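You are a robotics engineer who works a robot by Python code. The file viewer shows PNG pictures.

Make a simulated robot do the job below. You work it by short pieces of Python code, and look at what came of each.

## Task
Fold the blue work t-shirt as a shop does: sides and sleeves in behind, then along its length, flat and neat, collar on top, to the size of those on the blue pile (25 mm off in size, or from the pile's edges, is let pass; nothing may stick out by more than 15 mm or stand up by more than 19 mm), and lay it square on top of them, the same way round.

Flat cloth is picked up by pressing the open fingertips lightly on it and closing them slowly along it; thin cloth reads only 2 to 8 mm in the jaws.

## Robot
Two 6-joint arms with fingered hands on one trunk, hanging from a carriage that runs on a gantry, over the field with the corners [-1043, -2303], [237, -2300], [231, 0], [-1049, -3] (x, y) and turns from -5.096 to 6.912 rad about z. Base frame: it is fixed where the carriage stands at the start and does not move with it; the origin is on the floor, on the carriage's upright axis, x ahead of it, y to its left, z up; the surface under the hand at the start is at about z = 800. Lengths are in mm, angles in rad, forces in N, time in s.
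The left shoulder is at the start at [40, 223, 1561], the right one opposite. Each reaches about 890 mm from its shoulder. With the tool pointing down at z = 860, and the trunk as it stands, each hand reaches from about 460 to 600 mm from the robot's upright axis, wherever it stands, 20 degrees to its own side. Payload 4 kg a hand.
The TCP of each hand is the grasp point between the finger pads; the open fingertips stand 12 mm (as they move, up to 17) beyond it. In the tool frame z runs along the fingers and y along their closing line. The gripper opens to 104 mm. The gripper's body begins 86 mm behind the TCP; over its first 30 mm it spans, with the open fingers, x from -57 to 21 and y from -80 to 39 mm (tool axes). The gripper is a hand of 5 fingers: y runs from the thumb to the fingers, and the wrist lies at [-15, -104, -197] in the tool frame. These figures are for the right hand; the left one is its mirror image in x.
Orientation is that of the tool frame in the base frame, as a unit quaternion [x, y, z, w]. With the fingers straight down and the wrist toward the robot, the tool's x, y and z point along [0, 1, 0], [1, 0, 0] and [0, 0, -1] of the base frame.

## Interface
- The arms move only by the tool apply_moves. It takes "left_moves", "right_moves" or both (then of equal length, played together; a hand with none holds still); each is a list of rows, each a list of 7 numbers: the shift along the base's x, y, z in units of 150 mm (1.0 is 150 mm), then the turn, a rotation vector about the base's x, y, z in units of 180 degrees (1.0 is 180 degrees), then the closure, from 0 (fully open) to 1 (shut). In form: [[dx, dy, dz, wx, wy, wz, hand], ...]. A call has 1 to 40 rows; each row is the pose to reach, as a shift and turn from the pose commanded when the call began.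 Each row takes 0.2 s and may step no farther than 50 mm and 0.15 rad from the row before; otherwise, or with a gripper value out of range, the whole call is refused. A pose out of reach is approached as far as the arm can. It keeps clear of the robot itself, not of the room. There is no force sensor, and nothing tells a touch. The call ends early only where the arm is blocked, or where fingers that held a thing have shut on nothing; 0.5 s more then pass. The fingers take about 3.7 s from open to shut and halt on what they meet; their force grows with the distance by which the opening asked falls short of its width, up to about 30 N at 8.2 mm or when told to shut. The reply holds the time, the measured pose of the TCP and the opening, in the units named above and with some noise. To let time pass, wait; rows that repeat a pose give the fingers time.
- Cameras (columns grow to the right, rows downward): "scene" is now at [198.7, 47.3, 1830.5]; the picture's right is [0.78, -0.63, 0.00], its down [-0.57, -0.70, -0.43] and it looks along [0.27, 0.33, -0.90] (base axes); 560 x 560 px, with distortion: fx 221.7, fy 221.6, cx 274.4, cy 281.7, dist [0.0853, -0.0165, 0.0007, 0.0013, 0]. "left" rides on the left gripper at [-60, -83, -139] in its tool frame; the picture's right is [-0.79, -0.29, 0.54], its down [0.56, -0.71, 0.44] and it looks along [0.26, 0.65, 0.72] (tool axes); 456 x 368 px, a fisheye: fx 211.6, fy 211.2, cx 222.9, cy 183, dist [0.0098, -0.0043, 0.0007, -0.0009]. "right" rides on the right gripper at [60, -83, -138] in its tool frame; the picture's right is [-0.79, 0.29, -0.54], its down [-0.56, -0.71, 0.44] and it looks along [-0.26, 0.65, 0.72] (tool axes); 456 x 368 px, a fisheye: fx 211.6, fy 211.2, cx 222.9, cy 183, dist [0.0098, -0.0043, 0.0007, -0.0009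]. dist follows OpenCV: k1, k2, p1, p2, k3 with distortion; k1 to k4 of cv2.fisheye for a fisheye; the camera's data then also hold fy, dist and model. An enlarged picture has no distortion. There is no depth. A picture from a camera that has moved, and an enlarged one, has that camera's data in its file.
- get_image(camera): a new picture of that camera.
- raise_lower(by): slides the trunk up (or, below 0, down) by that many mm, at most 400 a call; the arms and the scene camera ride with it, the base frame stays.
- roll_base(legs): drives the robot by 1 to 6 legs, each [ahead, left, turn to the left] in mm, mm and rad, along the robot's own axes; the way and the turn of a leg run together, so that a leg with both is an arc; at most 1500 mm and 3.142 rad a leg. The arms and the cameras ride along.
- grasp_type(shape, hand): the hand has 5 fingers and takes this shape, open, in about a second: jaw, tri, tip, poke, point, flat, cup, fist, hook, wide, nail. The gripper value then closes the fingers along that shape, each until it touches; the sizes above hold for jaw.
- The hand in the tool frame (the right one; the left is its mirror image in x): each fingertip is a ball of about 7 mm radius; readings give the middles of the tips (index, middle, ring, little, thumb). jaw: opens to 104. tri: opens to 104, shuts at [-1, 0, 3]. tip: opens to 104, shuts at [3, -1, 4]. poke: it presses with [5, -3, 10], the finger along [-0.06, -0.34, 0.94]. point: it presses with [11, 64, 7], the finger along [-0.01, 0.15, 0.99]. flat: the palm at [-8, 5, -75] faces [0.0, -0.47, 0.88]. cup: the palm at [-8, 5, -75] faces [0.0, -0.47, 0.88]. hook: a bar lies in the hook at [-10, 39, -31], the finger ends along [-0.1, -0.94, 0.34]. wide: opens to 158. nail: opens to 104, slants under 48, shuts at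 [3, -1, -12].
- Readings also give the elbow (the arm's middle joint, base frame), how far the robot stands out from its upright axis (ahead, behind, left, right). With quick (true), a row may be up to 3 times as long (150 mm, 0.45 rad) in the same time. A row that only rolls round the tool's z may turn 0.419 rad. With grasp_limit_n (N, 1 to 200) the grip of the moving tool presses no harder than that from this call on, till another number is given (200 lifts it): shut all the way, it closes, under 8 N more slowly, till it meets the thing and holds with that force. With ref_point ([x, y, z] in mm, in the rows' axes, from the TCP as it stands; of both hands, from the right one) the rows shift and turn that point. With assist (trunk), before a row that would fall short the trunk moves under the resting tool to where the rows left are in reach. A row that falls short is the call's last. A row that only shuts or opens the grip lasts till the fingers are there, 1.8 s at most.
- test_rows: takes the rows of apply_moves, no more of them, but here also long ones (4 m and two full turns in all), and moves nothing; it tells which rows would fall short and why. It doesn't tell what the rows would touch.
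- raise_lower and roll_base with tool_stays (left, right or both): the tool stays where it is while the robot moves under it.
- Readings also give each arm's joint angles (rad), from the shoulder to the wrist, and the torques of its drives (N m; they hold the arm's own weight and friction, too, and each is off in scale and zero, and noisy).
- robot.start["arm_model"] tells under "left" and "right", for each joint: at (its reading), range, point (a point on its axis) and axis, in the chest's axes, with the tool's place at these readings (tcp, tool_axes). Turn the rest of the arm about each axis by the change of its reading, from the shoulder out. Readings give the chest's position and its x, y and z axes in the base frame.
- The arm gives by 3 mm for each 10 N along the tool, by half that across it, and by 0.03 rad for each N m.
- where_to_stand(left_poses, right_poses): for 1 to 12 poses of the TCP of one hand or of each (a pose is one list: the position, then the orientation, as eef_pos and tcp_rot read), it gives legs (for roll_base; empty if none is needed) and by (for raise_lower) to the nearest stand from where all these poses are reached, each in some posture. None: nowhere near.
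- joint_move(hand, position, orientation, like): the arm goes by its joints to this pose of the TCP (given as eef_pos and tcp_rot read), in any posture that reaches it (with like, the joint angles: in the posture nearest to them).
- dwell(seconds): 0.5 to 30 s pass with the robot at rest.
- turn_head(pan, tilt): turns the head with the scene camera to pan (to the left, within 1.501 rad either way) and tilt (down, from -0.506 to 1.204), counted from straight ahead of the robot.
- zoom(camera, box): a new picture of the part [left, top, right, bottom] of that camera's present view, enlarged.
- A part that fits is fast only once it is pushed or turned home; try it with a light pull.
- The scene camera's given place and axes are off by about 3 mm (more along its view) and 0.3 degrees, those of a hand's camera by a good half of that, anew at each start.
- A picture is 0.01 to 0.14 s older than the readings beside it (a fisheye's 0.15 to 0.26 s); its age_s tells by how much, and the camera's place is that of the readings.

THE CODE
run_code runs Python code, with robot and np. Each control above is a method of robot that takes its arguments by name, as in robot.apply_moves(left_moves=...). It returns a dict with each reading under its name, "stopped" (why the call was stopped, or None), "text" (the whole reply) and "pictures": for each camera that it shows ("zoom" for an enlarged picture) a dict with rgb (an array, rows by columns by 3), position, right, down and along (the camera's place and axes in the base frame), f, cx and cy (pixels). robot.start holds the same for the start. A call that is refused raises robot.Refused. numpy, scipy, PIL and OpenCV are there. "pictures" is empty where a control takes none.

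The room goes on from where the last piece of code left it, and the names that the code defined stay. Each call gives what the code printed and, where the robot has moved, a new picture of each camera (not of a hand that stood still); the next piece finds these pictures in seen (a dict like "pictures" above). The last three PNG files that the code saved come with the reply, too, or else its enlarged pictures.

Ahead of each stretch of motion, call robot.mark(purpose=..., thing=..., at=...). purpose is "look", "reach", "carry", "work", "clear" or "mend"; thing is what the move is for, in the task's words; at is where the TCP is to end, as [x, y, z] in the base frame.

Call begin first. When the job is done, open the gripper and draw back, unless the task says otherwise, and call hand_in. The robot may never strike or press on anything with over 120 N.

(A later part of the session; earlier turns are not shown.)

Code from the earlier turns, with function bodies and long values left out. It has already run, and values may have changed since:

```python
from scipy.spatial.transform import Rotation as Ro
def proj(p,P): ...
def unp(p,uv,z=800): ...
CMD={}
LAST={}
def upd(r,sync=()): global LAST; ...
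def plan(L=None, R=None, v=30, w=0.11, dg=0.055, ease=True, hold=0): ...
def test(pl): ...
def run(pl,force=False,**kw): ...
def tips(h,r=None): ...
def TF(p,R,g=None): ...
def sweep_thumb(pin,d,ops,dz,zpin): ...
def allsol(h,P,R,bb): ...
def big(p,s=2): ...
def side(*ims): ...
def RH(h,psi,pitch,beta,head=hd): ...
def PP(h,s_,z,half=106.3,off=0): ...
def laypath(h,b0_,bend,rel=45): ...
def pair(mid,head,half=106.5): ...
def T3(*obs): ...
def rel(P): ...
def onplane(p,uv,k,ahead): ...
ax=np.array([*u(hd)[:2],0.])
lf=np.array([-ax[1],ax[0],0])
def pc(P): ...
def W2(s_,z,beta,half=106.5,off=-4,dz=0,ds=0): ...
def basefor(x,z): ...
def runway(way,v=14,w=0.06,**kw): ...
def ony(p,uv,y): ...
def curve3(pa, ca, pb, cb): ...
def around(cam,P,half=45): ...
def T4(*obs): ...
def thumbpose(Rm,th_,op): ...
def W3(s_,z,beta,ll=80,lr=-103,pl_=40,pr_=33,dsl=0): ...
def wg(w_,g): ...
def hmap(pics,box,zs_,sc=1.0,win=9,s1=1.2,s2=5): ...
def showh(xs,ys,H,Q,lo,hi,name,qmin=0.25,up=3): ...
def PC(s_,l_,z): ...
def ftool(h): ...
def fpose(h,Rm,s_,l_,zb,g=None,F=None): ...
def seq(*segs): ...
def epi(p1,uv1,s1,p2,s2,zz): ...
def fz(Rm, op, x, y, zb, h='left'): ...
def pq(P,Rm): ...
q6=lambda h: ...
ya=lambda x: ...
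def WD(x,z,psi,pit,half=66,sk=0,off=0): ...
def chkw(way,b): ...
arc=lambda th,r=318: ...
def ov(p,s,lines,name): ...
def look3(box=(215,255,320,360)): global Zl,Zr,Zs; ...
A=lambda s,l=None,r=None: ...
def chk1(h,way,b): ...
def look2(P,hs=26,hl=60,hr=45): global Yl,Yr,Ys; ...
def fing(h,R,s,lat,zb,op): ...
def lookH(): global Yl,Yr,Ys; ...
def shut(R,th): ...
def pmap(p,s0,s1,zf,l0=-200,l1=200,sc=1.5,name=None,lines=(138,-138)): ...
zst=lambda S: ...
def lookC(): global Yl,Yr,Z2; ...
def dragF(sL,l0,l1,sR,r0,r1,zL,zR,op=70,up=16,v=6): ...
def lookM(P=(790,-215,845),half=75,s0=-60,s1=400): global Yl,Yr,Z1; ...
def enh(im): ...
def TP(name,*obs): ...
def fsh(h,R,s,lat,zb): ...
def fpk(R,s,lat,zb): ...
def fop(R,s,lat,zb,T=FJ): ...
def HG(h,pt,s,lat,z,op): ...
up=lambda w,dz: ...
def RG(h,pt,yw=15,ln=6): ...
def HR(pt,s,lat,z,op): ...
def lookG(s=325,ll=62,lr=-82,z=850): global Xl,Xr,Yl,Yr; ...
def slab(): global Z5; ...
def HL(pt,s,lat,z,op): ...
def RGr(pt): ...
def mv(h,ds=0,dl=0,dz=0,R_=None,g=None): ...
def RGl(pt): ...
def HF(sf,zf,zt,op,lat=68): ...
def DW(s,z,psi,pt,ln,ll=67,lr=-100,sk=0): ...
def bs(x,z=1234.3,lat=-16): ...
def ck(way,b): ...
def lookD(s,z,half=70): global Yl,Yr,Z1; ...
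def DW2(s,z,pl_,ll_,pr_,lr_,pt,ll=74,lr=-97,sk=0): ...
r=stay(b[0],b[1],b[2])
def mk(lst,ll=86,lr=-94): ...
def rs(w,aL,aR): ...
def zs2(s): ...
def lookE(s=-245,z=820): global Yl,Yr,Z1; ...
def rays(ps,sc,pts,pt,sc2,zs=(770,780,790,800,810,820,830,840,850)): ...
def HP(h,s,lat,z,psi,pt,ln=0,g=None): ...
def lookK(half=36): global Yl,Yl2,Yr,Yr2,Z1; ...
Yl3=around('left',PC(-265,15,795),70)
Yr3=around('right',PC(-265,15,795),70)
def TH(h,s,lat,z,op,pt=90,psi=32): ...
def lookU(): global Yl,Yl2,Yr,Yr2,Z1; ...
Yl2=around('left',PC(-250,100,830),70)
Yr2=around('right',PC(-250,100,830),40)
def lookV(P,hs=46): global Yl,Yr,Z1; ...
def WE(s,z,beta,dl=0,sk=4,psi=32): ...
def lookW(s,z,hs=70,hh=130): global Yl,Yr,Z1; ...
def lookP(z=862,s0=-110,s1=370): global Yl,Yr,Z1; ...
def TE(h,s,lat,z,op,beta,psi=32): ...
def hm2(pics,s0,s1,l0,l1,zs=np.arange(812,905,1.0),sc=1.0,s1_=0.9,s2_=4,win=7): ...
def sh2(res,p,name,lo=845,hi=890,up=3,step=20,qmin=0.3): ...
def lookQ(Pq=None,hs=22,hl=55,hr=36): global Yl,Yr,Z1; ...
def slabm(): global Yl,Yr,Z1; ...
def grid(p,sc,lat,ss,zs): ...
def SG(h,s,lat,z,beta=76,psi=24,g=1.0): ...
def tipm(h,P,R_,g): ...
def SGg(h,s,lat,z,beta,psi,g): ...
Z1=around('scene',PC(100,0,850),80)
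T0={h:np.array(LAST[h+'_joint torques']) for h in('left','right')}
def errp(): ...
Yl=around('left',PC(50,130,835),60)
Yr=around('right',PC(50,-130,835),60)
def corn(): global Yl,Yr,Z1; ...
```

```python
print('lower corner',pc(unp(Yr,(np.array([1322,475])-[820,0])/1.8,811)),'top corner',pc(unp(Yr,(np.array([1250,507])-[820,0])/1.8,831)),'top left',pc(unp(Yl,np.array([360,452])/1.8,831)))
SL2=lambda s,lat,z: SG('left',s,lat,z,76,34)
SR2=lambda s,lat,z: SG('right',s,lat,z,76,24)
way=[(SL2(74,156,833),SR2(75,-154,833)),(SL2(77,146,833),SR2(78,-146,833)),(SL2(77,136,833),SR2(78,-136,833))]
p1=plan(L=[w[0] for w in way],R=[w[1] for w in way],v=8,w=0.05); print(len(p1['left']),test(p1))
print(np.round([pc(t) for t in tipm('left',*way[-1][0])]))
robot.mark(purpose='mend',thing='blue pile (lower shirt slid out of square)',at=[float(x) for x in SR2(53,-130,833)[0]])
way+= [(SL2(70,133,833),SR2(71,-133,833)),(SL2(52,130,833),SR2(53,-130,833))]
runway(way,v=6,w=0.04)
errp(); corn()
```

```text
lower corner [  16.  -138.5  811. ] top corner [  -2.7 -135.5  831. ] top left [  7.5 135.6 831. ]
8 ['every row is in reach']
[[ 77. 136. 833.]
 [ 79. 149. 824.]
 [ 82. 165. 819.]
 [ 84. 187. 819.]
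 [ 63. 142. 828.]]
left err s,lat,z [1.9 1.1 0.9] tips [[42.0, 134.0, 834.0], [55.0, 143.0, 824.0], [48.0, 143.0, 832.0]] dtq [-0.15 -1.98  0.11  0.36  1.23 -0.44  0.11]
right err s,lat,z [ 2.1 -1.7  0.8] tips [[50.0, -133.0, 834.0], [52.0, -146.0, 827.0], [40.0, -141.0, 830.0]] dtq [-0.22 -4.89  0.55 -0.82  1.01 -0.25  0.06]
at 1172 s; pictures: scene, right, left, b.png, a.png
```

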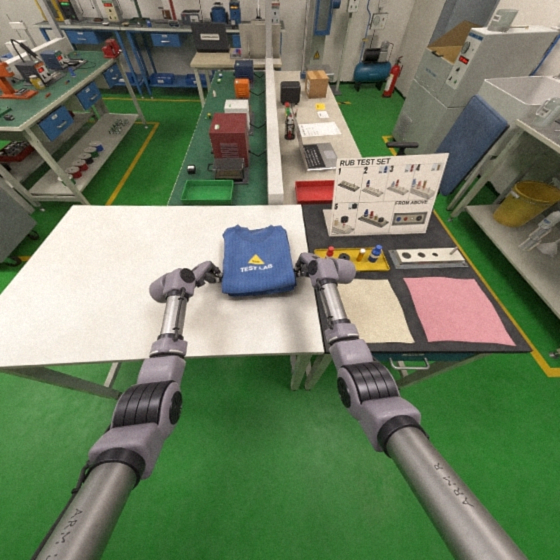

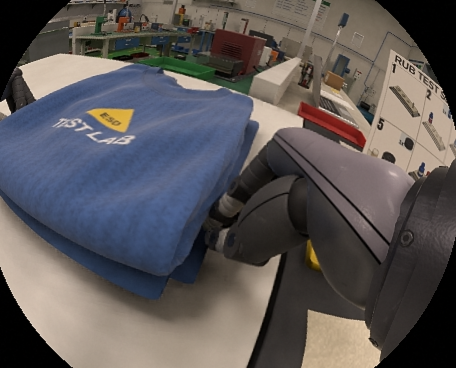

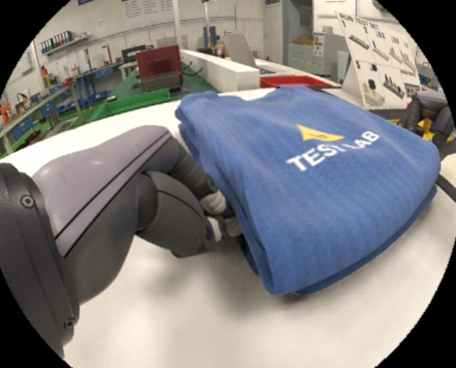

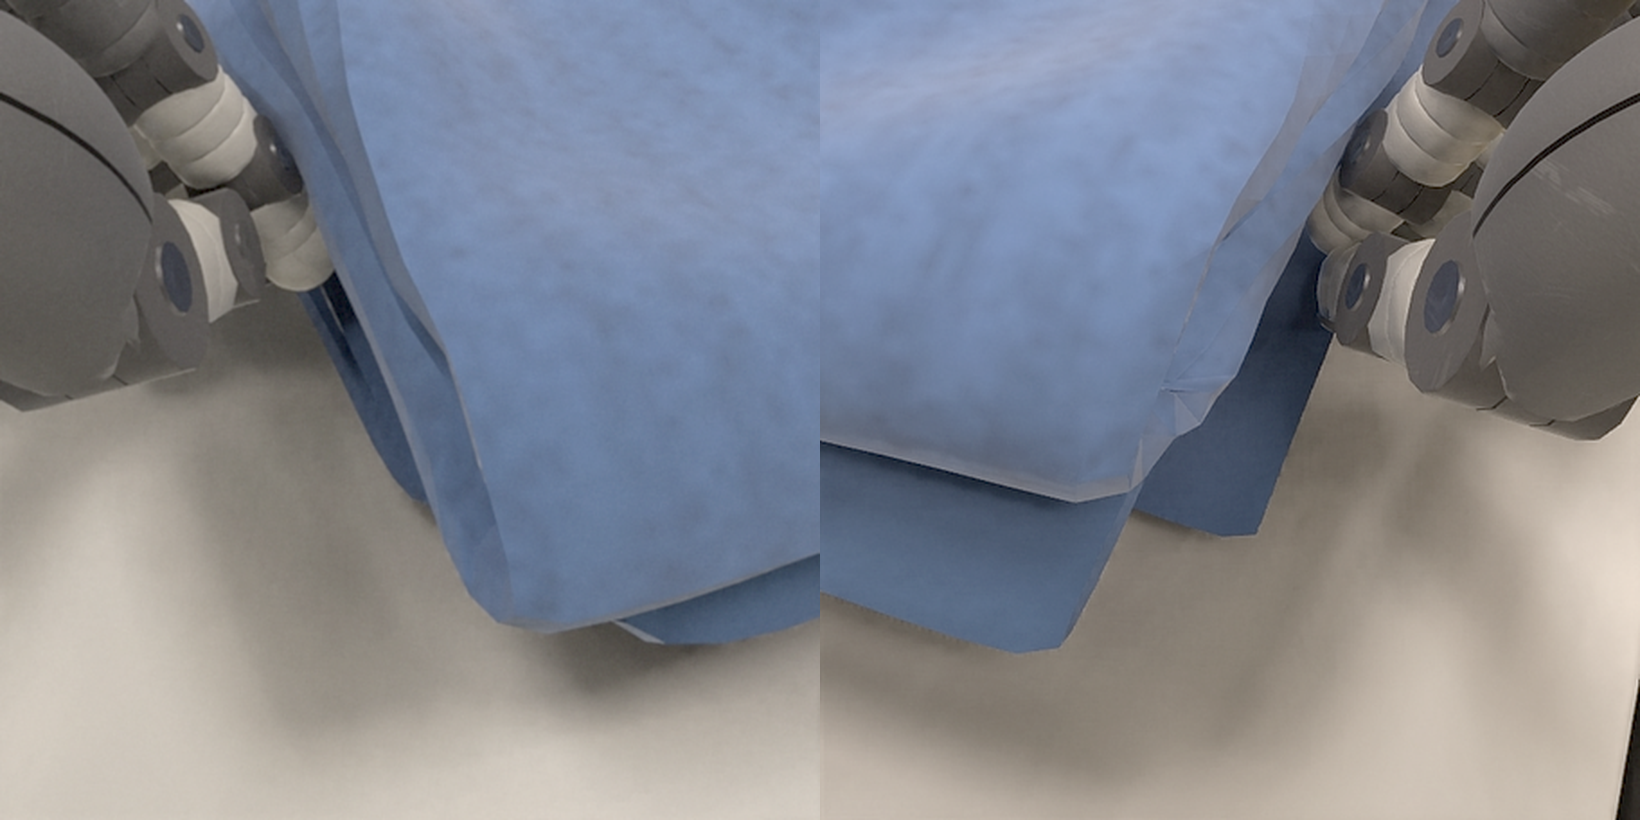

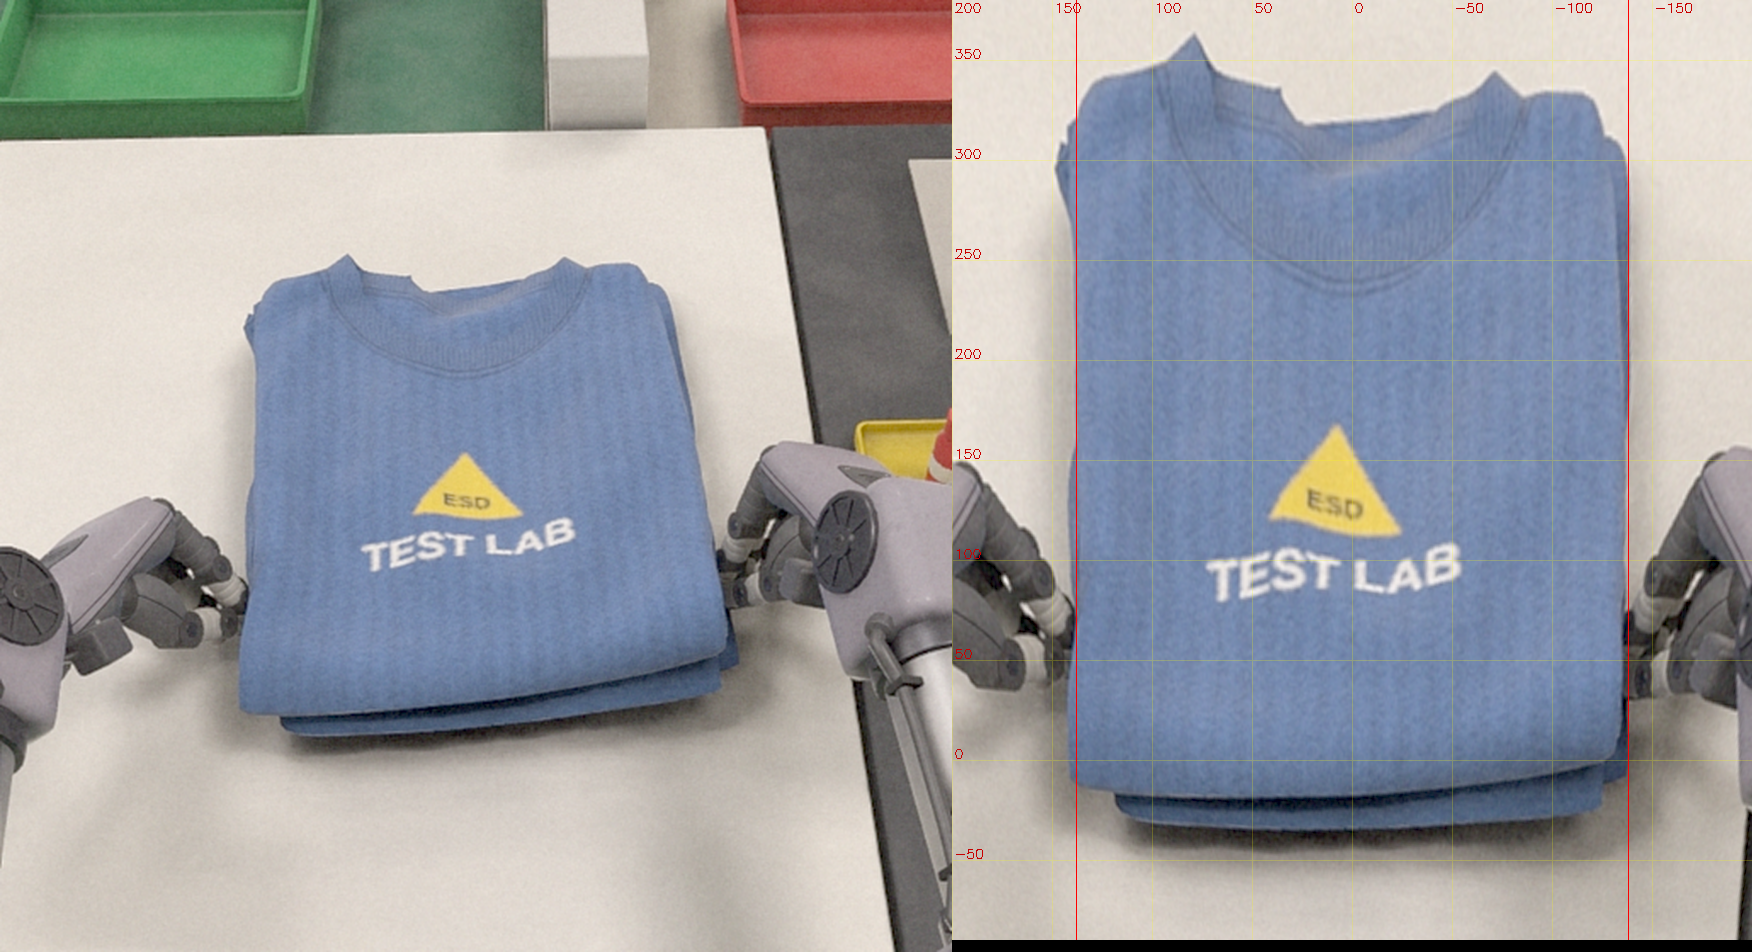

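```python
print('lower R',pc(unp(Yr,(np.array([1257,534])-[820,0])/1.8,811)),'top R',pc(unp(Yr,(np.array([1060,648])-[820,0])/1.8,831)),'top L',pc(unp(Yl,np.array([615,622])/1.8,831)),'lower L',pc(unp(Yl,np.array([415,498])/1.8,811)))
r=robot.get_image(camera='scene'); upd(r); errp()
Yl2=around('left',PC(0,-100,830),50); Yr2=around('right',PC(0,100,830),50)
Yl3=around('left',PC(200,135,830),45); Yr3=around('right',PC(200,-135,830),45)
side(big(Yl2,1.8),big(Yr2,1.8)).save('/tmp/a.png'); side(big(Yl3,1.8),big(Yr3,1.8)).save('/tmp/b.png')
```

```text
lower R [   3.7 -138.5  811. ] top R [ -24.5 -122.7  831. ] top L [-24.  118.8 831. ] lower L [  6.9 129.2 811. ]
Traceback (most recent call last):
  File "code506", line 2, in <module>
    r=robot.get_image(camera='scene'); upd(r); errp()
                                               ~~~~^^
  File "code502", line 5, in errp
    e=np.array(LAST[h+'_eef_pos'])-CMD[h]['P']; print(h,'err s,lat,z',np.round([e@ax,e@lf,e[2]],1),'tips',np.round([pc(t) for t in tips(h)[[0,1,4]]],0).tolist(),'dtq',np.round(np.array(LAST[h+'_joint torques'])-T0[h],2))
               ~~~~^^^^^^^^^^^^^^
KeyError: 'left_eef_pos'
at 1172 s; pictures: none, as the robot has not moved
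```

```python
print(LAST.keys())
Yl2=around('left',PC(0,-100,830),50); Yr2=around('right',PC(0,100,830),50)
Yl3=around('left',PC(200,135,830),45); Yr3=around('right',PC(200,-135,830),45)
side(big(Yl2,1.8),big(Yr2,1.8)).save('/tmp/a.png'); side(big(Yl3,1.8),big(Yr3,1.8)).save('/tmp/b.png')
```

```text
dict_keys(['stopped', 'text', 'taken', 'pictures'])
at 1172 s; pictures: a.png, b.png
```

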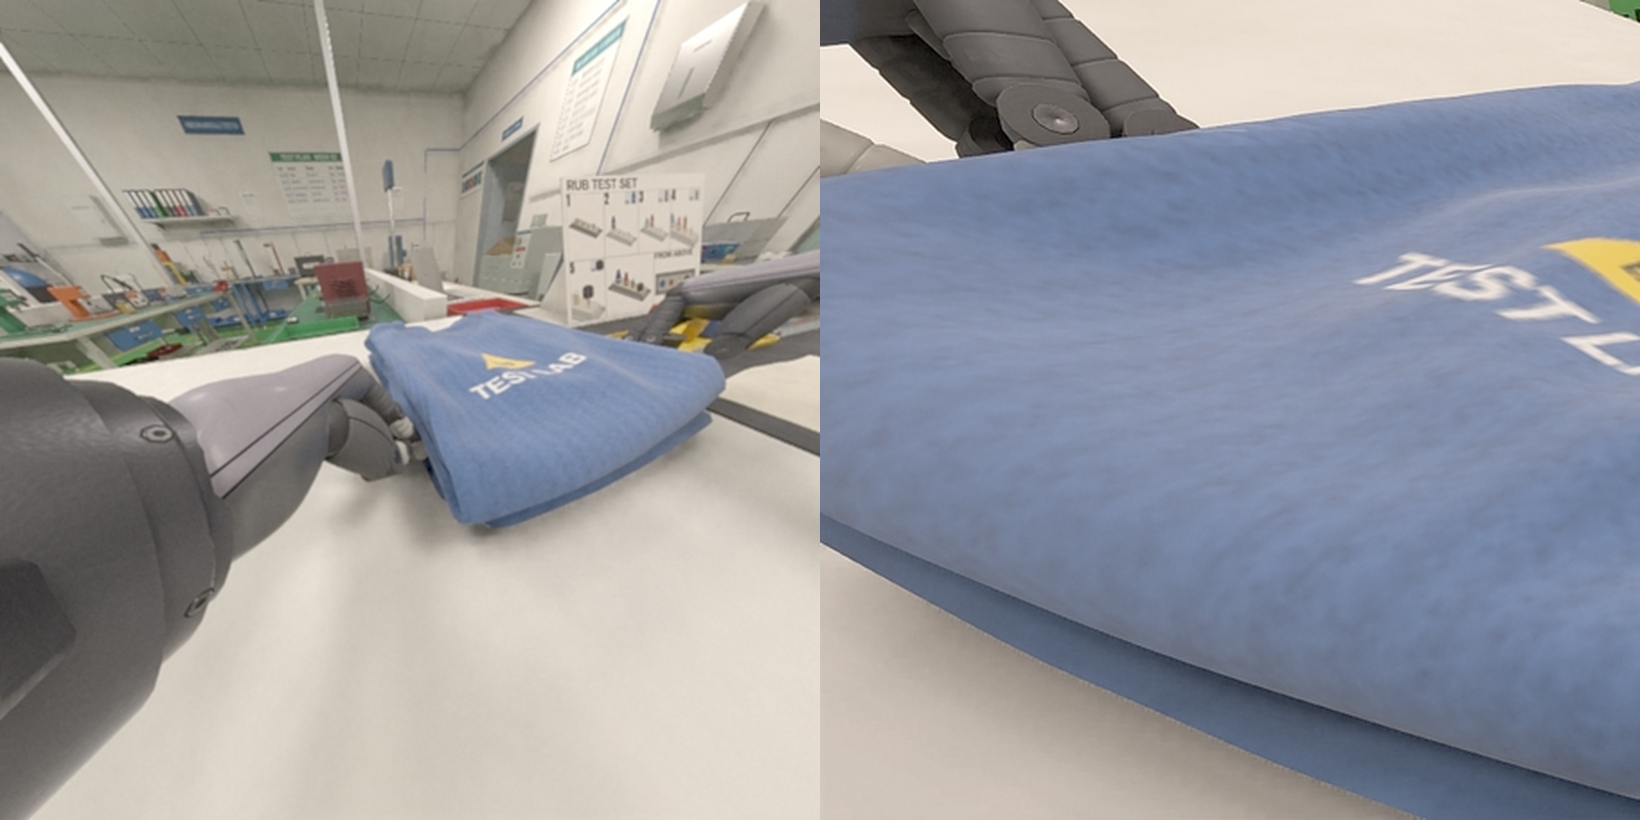

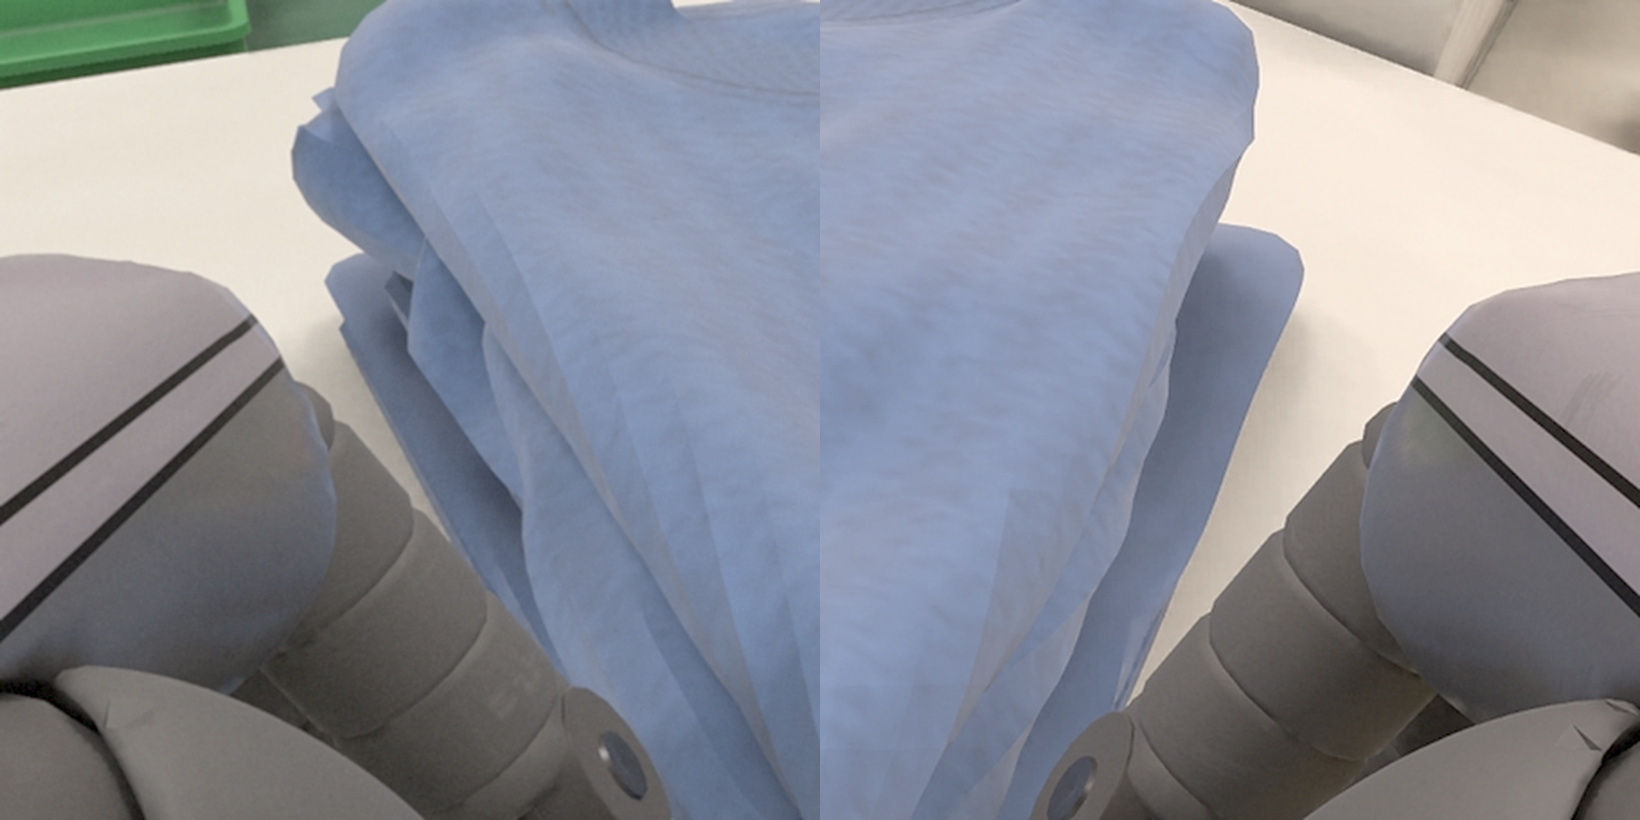

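```python
robot.mark(purpose='mend',thing='blue pile (square its upper shirt on the lower)',at=[float(x) for x in SR2(76,-130,837)[0]])
runway([(SL2(53,130,837),SR2(54,-130,837)),(SL2(82,129,837.5),SR2(76,-129,837.5))],v=5,w=0.04)
errp(); corn()
```

```text
NOT RUN ['left hand would fall short: row 8 (row 8: the arm is stretched; short by 4.0 mm and 0.0 rad; the last pose is in reach with the trunk moved by -50.0 mm; with assist the robot looks for a place from which the rows are in reach)']
Traceback (most recent call last):
  File "code508", line 2, in <module>
    runway([(SL2(53,130,837),SR2(54,-130,837)),(SL2(82,129,837.5),SR2(76,-129,837.5))],v=5,w=0.04)
    ~~~~~~^^^^^^^^^^^^^^^^^^^^^^^^^^^^^^^^^^^^^^^^^^^^^^^^^^^^^^^^^^^^^^^^^^^^^^^^^^^^^^^^^^^^^^^^
  File "code142", line 2, in runway
    pl=plan(L=[w_[0] for w_ in way],R=[w_[1] for w_ in way],v=v,w=w,**kw); return run(pl)
                                                                                  ~~~^^^^
  File "code19", line 37, in run
    print('NOT RUN',t);raise RuntimeError('short')
                       ^^^^^^^^^^^^^^^^^^^^^^^^^^^
RuntimeError: short
at 1172 s; pictures: scene
```

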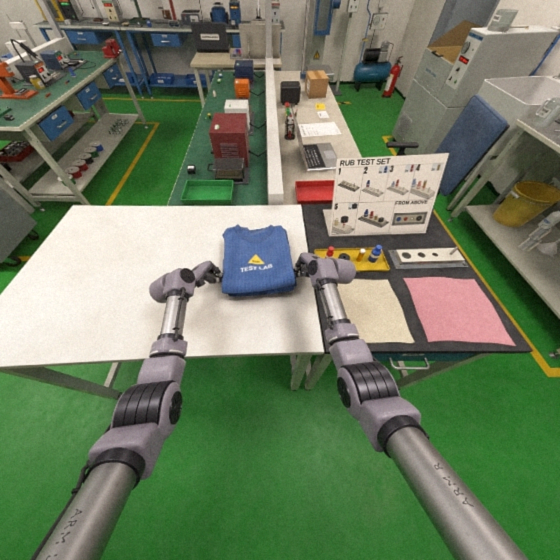

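```python
way=[(SL2(53,130,837),SR2(54,-130,837)),(SG('left',82,129,837.5,70,34),SG('right',76,-129,837.5,72,24))]
runway(way,v=5,w=0.04)
errp(); corn()
```

```text
left err s,lat,z [1.5 2.8 0.8] tips [[71.0, 135.0, 837.0], [86.0, 144.0, 828.0], [79.0, 144.0, 834.0]] dtq [ 0.61 -2.88 -0.07 -0.83  1.58 -0.7   0.07]
right err s,lat,z [ 2.6 -1.1  4.2] tips [[68.0, -132.0, 841.0], [79.0, -145.0, 834.0], [73.0, -141.0, 840.0]] dtq [-3.28 -4.36  0.26 -1.87  1.05 -0.88  0.03]
at 1175 s; pictures: scene, right, left, b.png, a.png
```

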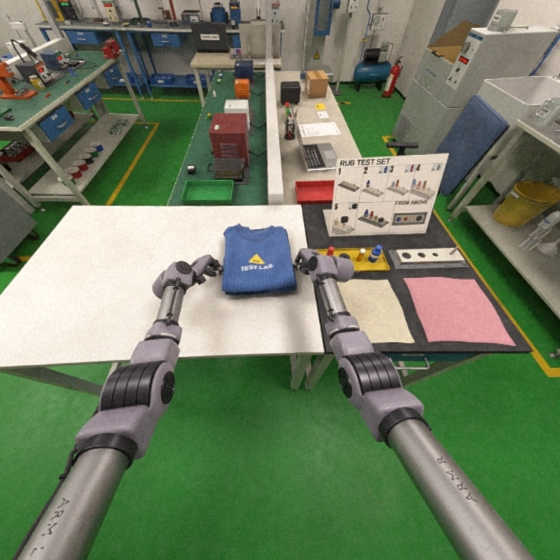

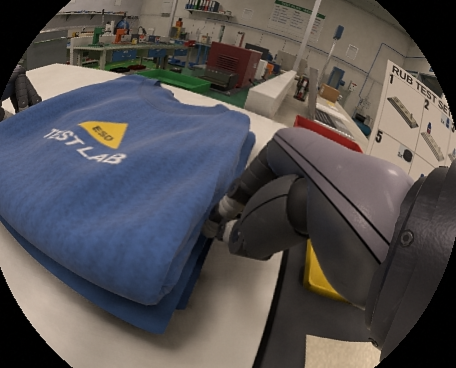

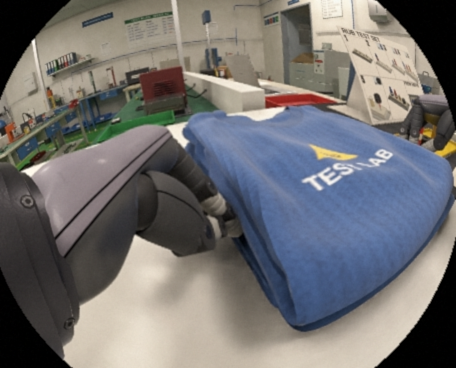

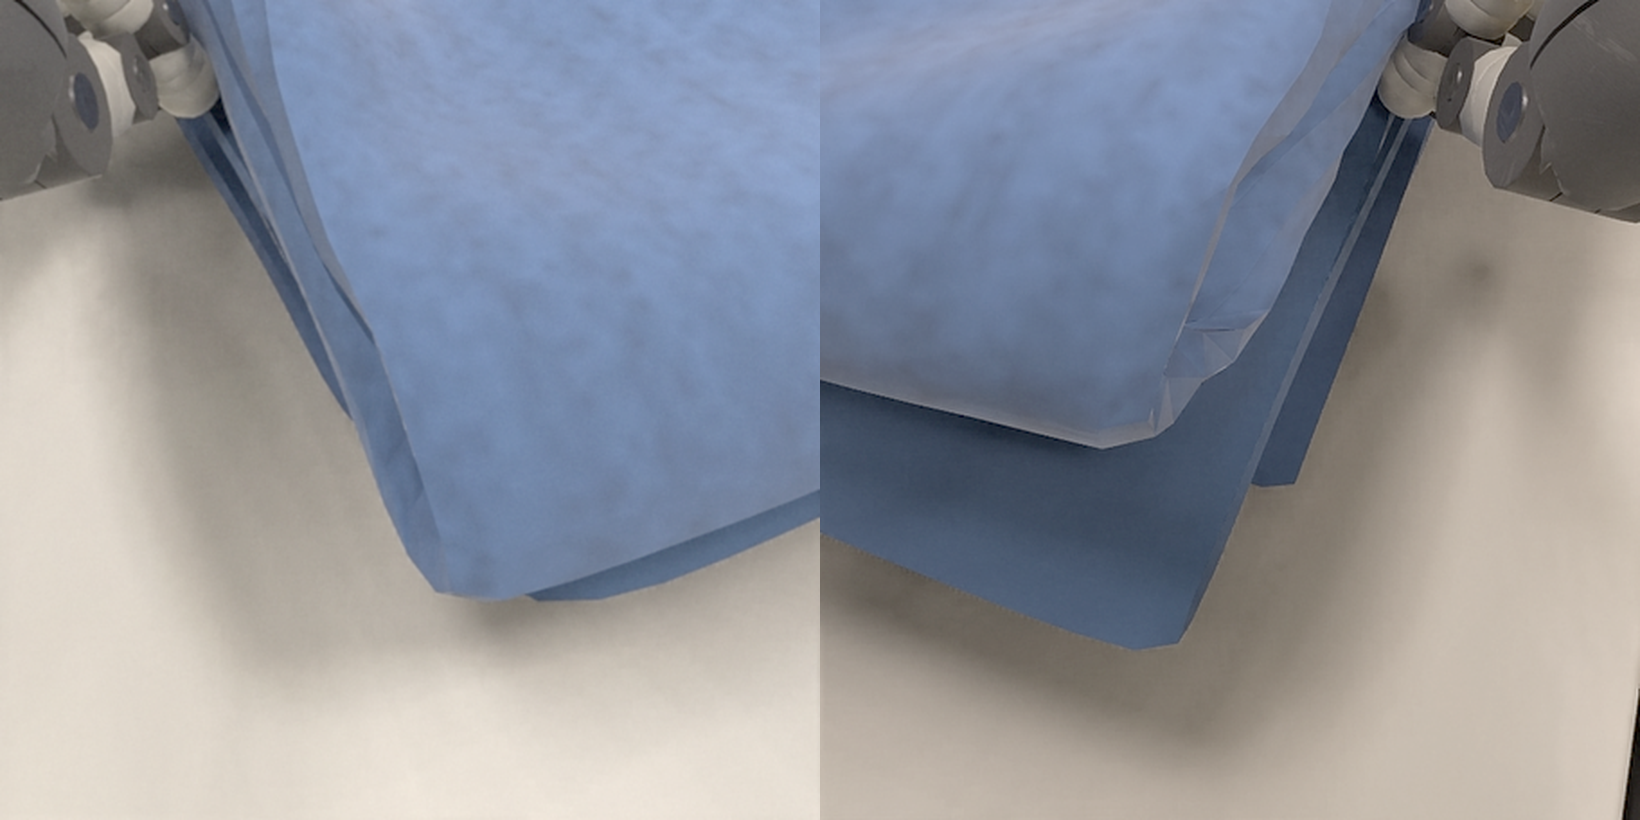

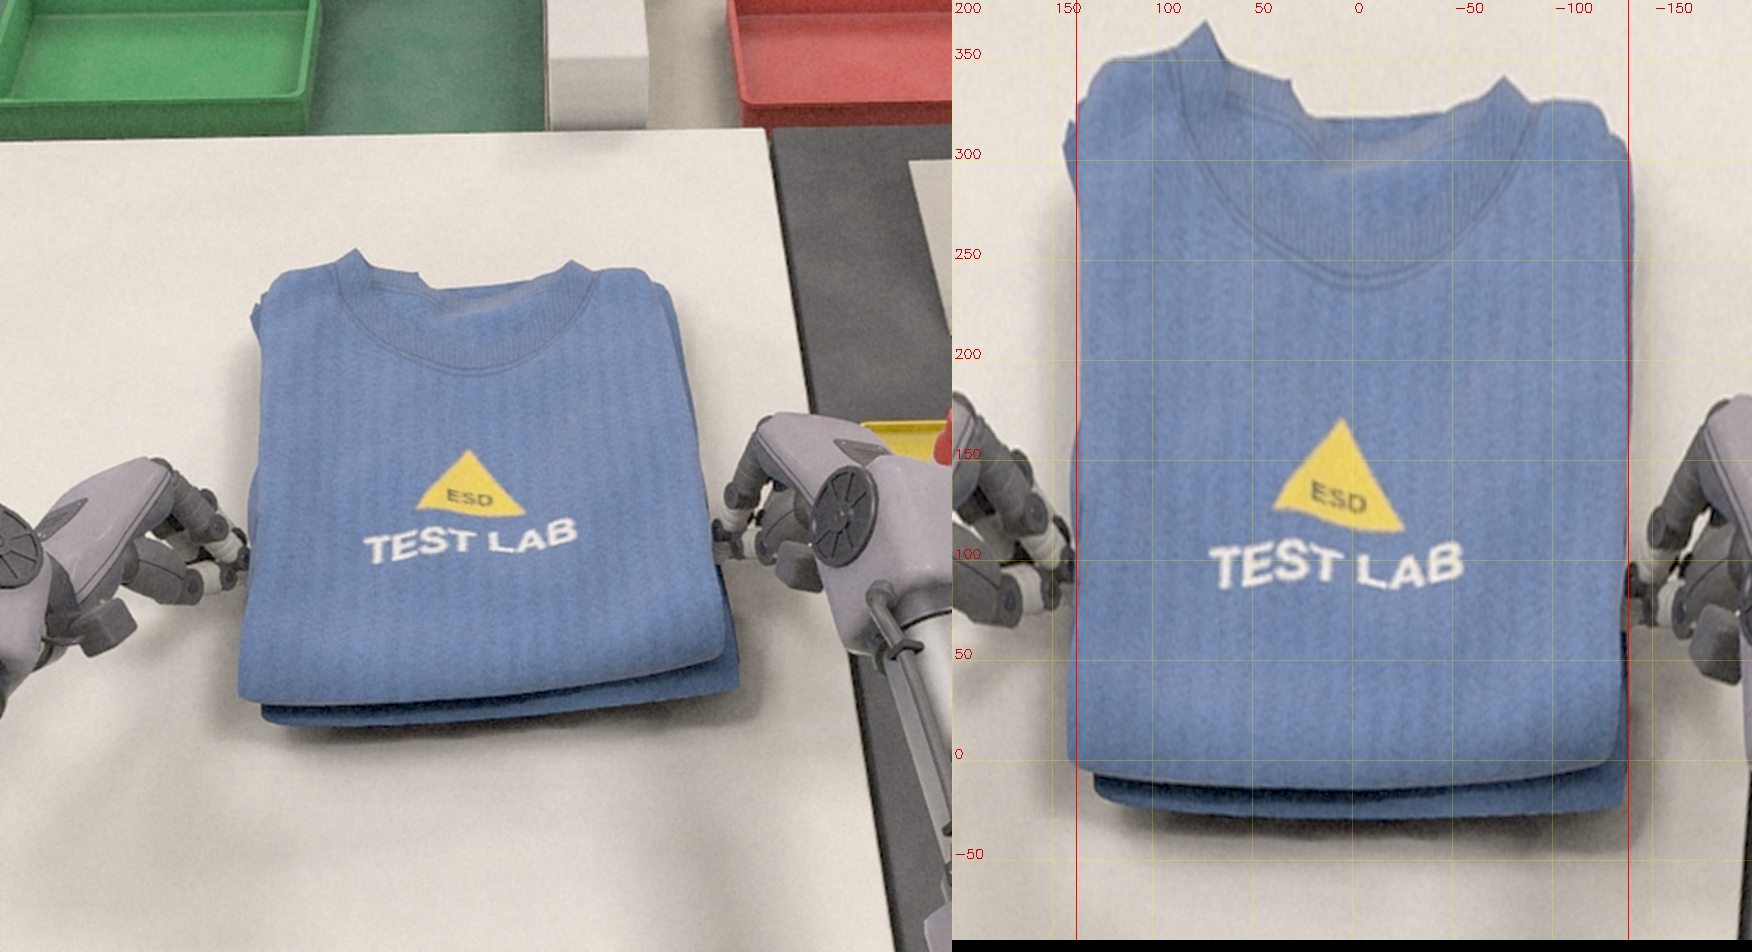

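```python
print('lower R',pc(unp(Yr,(np.array([1295,484])-[820,0])/1.8,811)),'top R',pc(unp(Yr,(np.array([1180,643])-[820,0])/1.8,831)),'top L',pc(unp(Yl,np.array([530,596])/1.8,831)))
def mid(h,a,b,t,dz=0,dl=0):
    rv=Ro.from_matrix(b[1]@a[1].T).as_rotvec(); sg=1 if h=='left' else -1
    return (a[0]+(b[0]-a[0])*t+np.array([0,0,dz])+sg*dl*lf,Ro.from_rotvec(rv*t).as_matrix()@a[1],a[2]+(b[2]-a[2])*t)
W={}
for h,sg,ps in(('left',1,34),('right',-1,24)):
    a=SG(h,70,sg*160,842,72,ps); b=TE(h,-62,sg*95,819,100,33)
    W[h]=[SG(h,80 if sg>0 else 76,sg*152,840,71,ps),a,mid(h,a,b,0.45,22,24),mid(h,a,b,0.8,16,14),b]
pl=plan(L=W['left'],R=W['right'],v=13,w=0.06)
print(len(pl['left']),test(pl))
for i in list(range(0,len(pl['left']),2))+[len(pl['left'])-1]:
    print(i,[ [tuple(np.round(pc(t)).astype(int).tolist()) for t in tipm(h,*pl[h][i])[[0,2,3,4]]] for h in('left','right')])
P,R_,g=W['right'][-1]
for nm,t in (('wrist',[-15,-104,-197]),('cam',[60,-83,-138]),('b1',[-57,39,-86]),('b3',[-57,-80,-86]),('b4',[21,-80,-86])): print(nm,np.round(pc(P+R_@np.array(t,float)),0))
ck([(W['left'][-1],W['right'][-1])],bs(-93.7,lat=3))
```

```text
lower R [   4.5 -140.1  811. ] top R [ -21.4 -134.4  831. ] top L [-19.3 126.9 831. ]
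22 ['every row is in reach']
0 [[(82, 135, 838), (89, 164, 825), (91, 186, 825), (69, 142, 832)], [(76, -135, 838), (81, -166, 829), (82, -188, 833), (62, -142, 833)]]
2 [[(74, 158, 841), (80, 187, 828), (83, 209, 828), (60, 164, 835)], [(73, -158, 841), (77, -189, 832), (78, -211, 836), (59, -165, 836)]]
4 [[(58, 159, 853), (64, 188, 840), (66, 211, 840), (38, 166, 845)], [(61, -158, 853), (66, -189, 844), (66, -212, 848), (40, -165, 846)]]
6 [[(54, 157, 866), (62, 187, 852), (63, 210, 853), (24, 165, 852)], [(56, -155, 866), (63, -187, 856), (63, -211, 860), (26, -164, 853)]]
8 [[(52, 154, 877), (61, 184, 864), (61, 209, 864), (13, 163, 856)], [(53, -152, 877), (61, -185, 867), (60, -210, 871), (14, -162, 857)]]
10 [[(48, 150, 887), (59, 182, 874), (59, 207, 874), (2, 160, 857)], [(49, -149, 887), (58, -182, 877), (56, -208, 880), (2, -160, 858)]]
12 [[(42, 143, 894), (53, 176, 881), (53, 202, 882), (-12, 154, 855)], [(42, -143, 894), (52, -177, 884), (50, -203, 886), (-12, -155, 855)]]
14 [[(34, 131, 901), (47, 165, 888), (46, 192, 889), (-25, 144, 850)], [(34, -131, 900), (46, -166, 890), (44, -193, 892), (-25, -144, 851)]]
16 [[(25, 117, 908), (40, 152, 896), (38, 179, 896), (-37, 130, 845)], [(26, -116, 907), (39, -152, 897), (36, -180, 899), (-37, -131, 846)]]
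18 [[(16, 102, 913), (32, 137, 902), (29, 166, 902), (-49, 116, 838)], [(16, -101, 913), (31, -137, 903), (28, -166, 904), (-49, -116, 838)]]
20 [[(6, 84, 912), (23, 121, 902), (20, 150, 902), (-60, 100, 824)], [(6, -84, 912), (23, -121, 902), (20, -150, 902), (-60, -100, 824)]]
21 [[(4, 80, 912), (21, 116, 902), (17, 146, 902), (-63, 96, 820)], [(4, -80, 912), (21, -116, 902), (17, -146, 902), (-63, -96, 820)]]
wrist [-214. -216.  888.]
cam [-196. -120.  894.]
b1 [ -35. -185.  928.]
b3 [-108. -192.  834.]
b4 [-143. -125.  856.]
left (-28,866) e0 q1 0.28 q2 -0.07 q4 1.49 q6 -0.49
right (-28,866) e0 q1 0.28 q2 -0.06 q4 1.49 q6 -0.49
at 1177 s; pictures: scene
```

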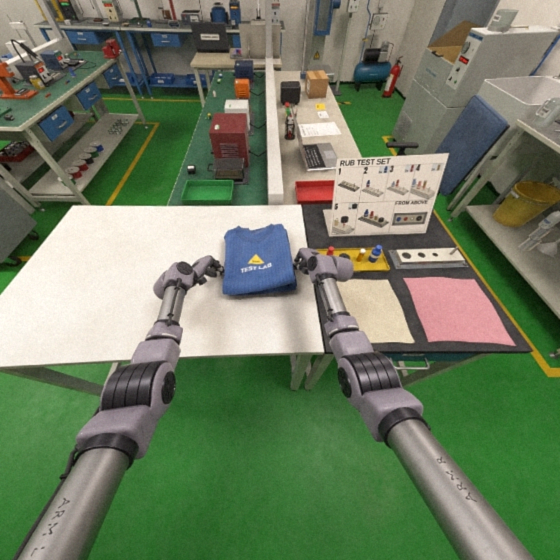

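```python
W={}
for h,sg,ps in(('left',1,34),('right',-1,24)):
    a=SG(h,70,sg*161,842,72,ps); b=TE(h,-62,sg*95,819,100,33)
    W[h]=[SG(h,80 if sg>0 else 76,sg*152,840,71,ps),a,mid(h,a,b,0.45,20,34),mid(h,a,b,0.88,10,48),b]
pl=plan(L=W['left'],R=W['right'],v=13,w=0.06)
ok=True
for i in range(len(pl['left'])):
    t=pc(tipm('left',*pl['left'][i])[4]); f=pc(tipm('left',*pl['left'][i])[0])
    print(i,t,f)
    if i>3 and t[0]>-42 and t[1]<158: ok=False
print(ok)
if ok:
    robot.mark(purpose='mend',thing='blue pile (square its upper shirt on the lower)',at=[float(x) for x in W['right'][-1][0]])
    run(pl); T0={h:np.array(LAST[h+'_joint torques']) for h in('left','right')}; errp(); slabm()
```

```text
0 [ 68.7 141.7 831.8] [ 82.2 135.3 838. ]
1 [ 67.5 154.1 833.3] [ 81.1 147.7 839.3]
2 [ 61.4 164.6 835.1] [ 75.1 158.1 841. ]
3 [ 49.8 167.8 838.8] [ 64.5 161.3 844.9]
4 [ 39.  168.4 844.1] [ 58.4 161.4 852.2]
5 [ 31.6 168.7 847.9] [ 55.9 161.2 858.6]
6 [ 25.4 168.9 850.9] [ 54.3 160.8 864.4]
7 [ 19.7 169.  853.2] [ 53.1 160.4 870. ]
8 [ 14.2 169.1 854.9] [ 51.9 160.  875.2]
9 [  8.8 169.1 855.8] [ 50.6 159.5 880.1]
10 [  3.2 169.1 855.9] [ 48.8 159.  884.4]
11 [ -3.  169.  854.7] [ 46.1 158.4 887.8]
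12 [ -9.8 168.7 852.5] [ 42.6 157.6 890.6]
13 [-16.5 167.9 850.2] [ 38.8 156.3 893.4]
14 [-23.2 166.8 847.7] [ 34.8 154.6 896.3]
15 [-29.6 165.2 845. ] [ 30.6 152.5 899.3]
16 [-35.9 163.1 842.2] [ 26.2 149.9 902.4]
17 [-41.9 160.3 839.2] [ 21.8 146.6 905.6]
18 [-47.4 156.4 836.2] [ 17.5 142.1 908.9]
19 [-52.3 149.9 832.8] [ 13.4 135.  912.1]
20 [-56.  138.1 829.2] [ 10.  122.8 913.3]
21 [-58.6 126.  826.1] [  7.6 110.4 913.3]
22 [-60.5 113.9 823.3] [  5.6  98.1 912.9]
23 [-62.  101.7 820.7] [  4.1  85.7 912.1]
24 [-62.6  95.5 819.5] [  3.5  79.5 911.7]
True
left err s,lat,z [ 0.5 -0.3  0.6] tips [[-2.0, 81.0, 901.0], [6.0, 97.0, 895.0], [-52.0, 94.0, 831.0]] dtq [0. 0. 0. 0. 0. 0. 0.]
right err s,lat,z [0.9 0.1 0.3] tips [[2.0, -80.0, 906.0], [10.0, -97.0, 900.0], [-56.0, -94.0, 825.0]] dtq [0. 0. 0. 0. 0. 0. 0.]
at 1183 s; pictures: scene, right, left, a.png, b.png
```

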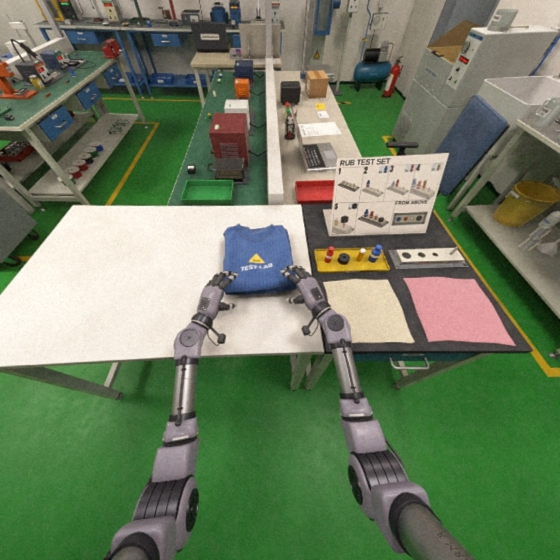

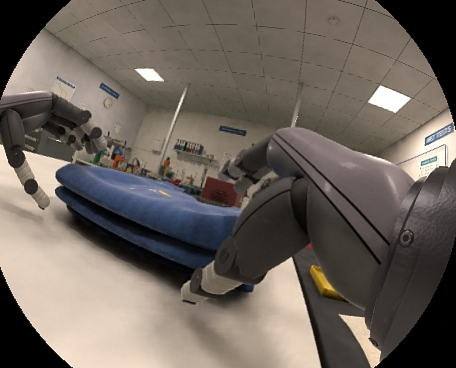

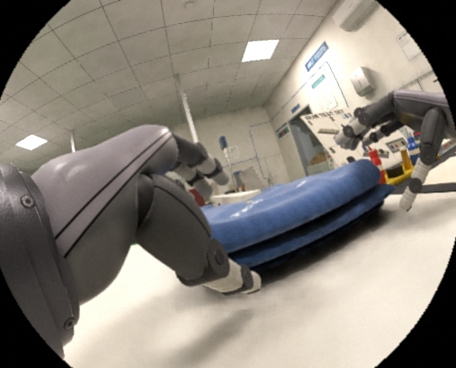

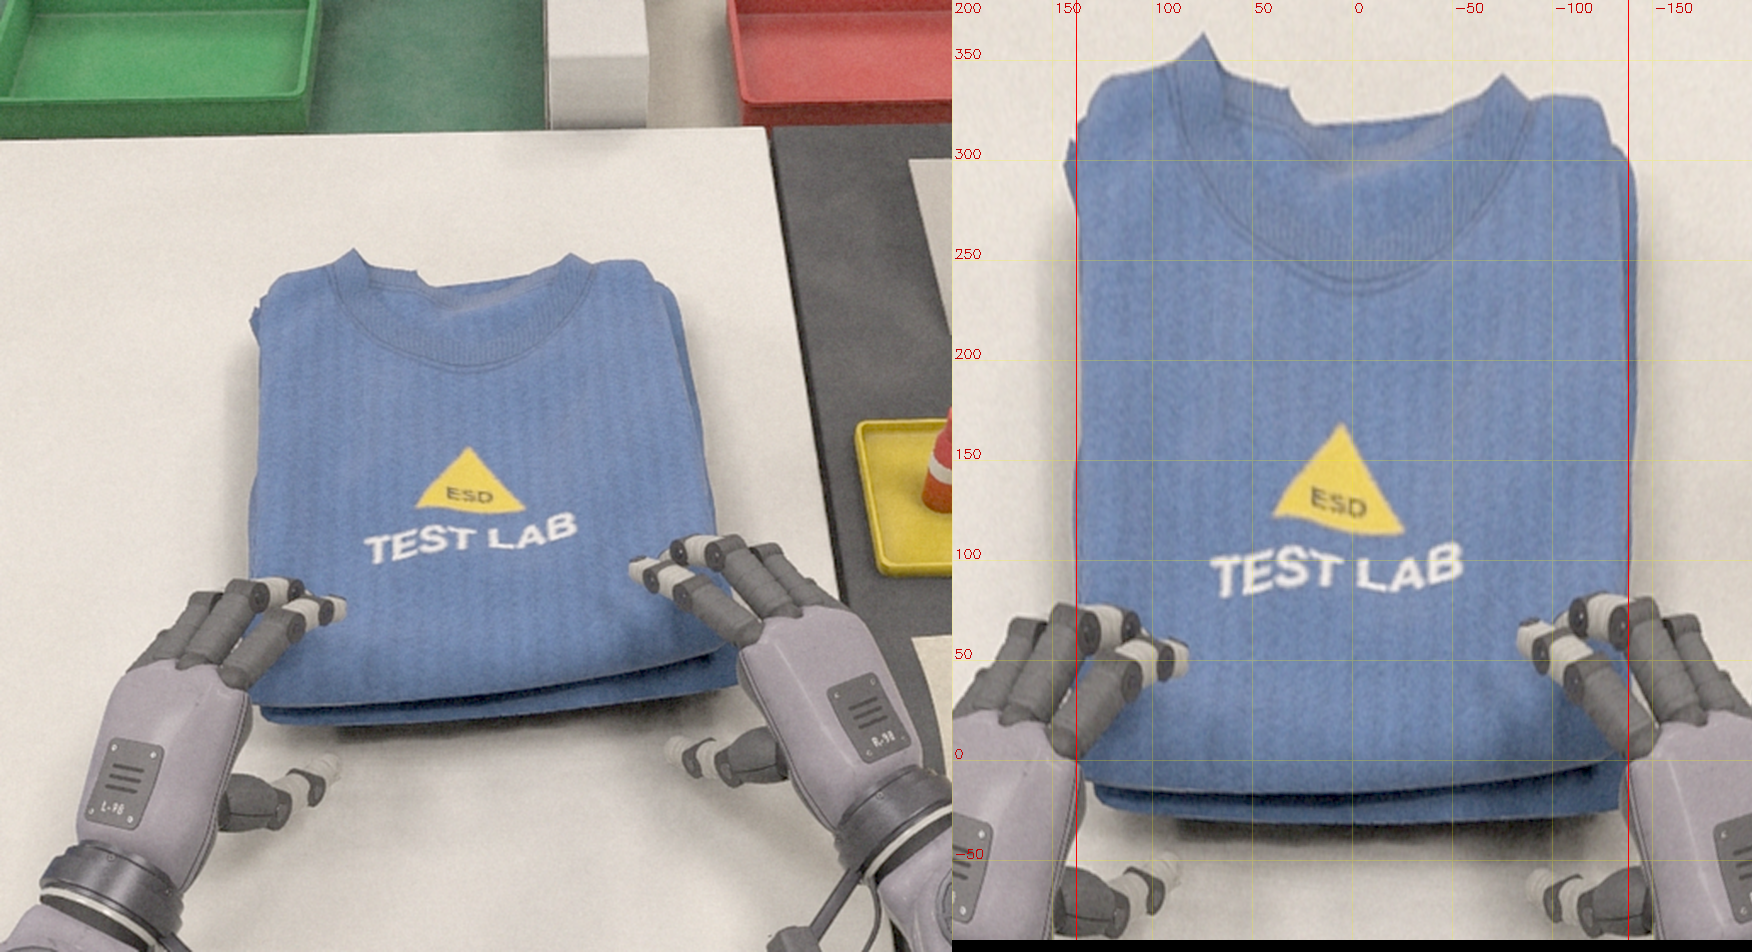

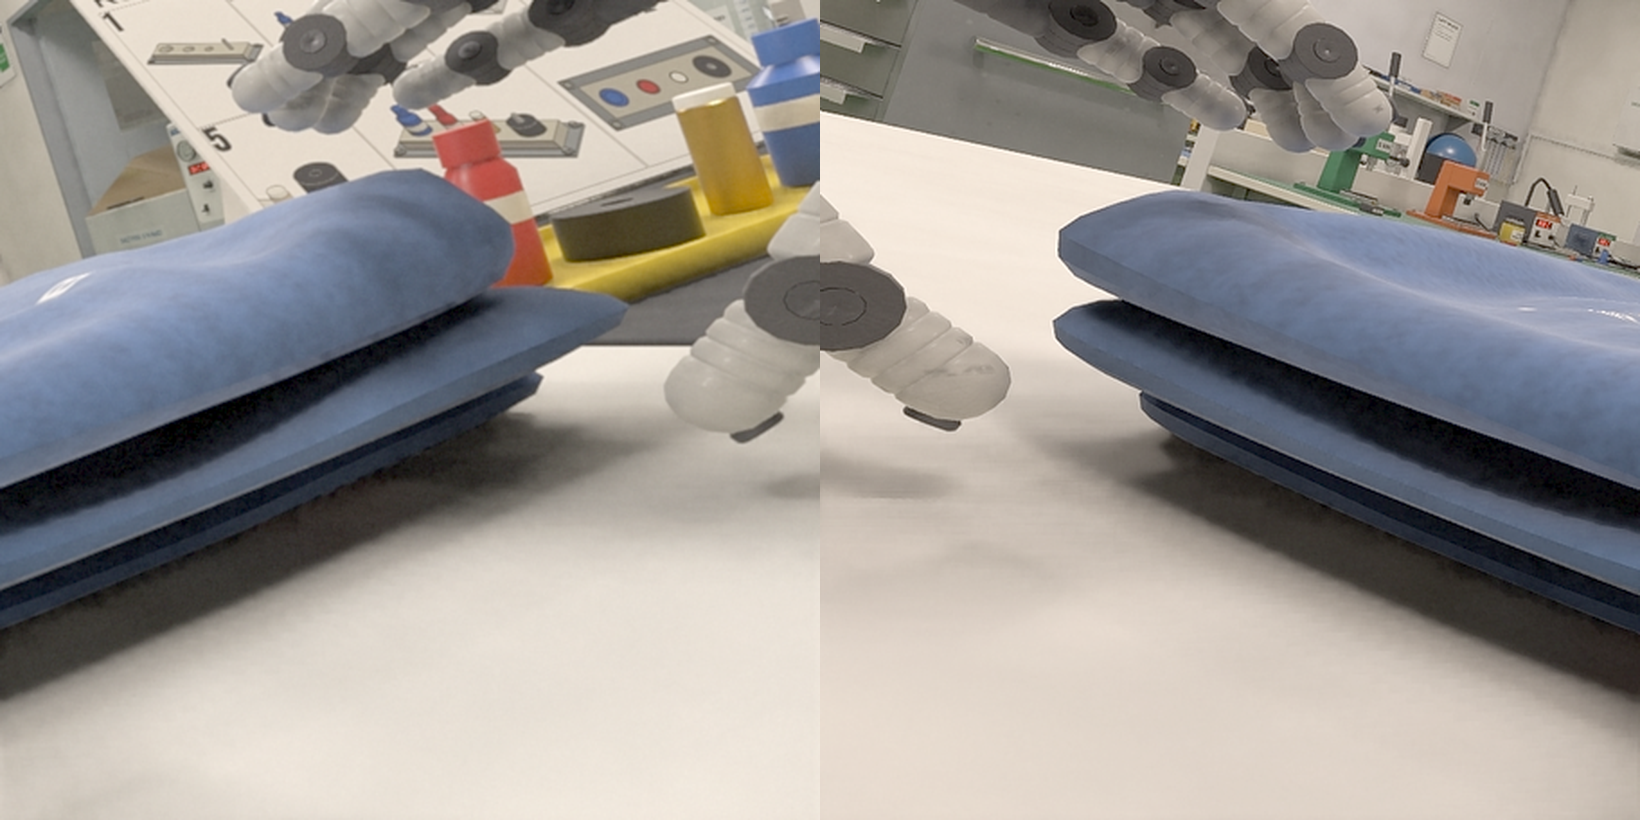

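```python
def cn(uvTR,uvLR,uvTL,uvLL):
    print('topR',pc(unp(Yl,np.array(uvTR)/1.8,831)),'lowR',pc(unp(Yl,np.array(uvLR)/1.8,811)),'topL',pc(unp(Yr,(np.array(uvTL)-[820,0])/1.8,831)),'lowL',pc(unp(Yr,(np.array(uvLL)-[820,0])/1.8,811)))
cn((628,308),(543,377),(1055,325),(1141,400))
robot.mark(purpose='mend',thing='blue pile (square its upper shirt on the lower)',at=[float(x) for x in TE('right',-19,-95,819,100,33)[0]])
runway([(TE('left',-40,95,818,100,33),TE('right',-40,-95,818,100,33)),(TE('left',-16,95,819,100,33),TE('right',-20,-95,819,100,33))],v=6)
errp(); slabm()
```

```text
topR [ -23.8 -134.8  831. ] lowR [   4.6 -139.5  811. ] topL [-26.3 118.9 831. ] lowL [ -1.1 117.9 811. ]
left err s,lat,z [ 0.3 -0.3 -0.2] tips [[51.0, 78.0, 912.0], [61.0, 96.0, 905.0], [-17.0, 96.0, 819.0]] dtq [ 4.19  0.12 -0.19  0.75  0.26  0.12  0.05]
right err s,lat,z [0.7 0.2 0.4] tips [[46.0, -79.0, 908.0], [57.0, -96.0, 906.0], [-20.0, -95.0, 820.0]] dtq [ 1.25 -0.38 -0.53 -0.67  0.22  0.11  0.03]
at 1185 s; pictures: scene, right, left, a.png, b.png
```

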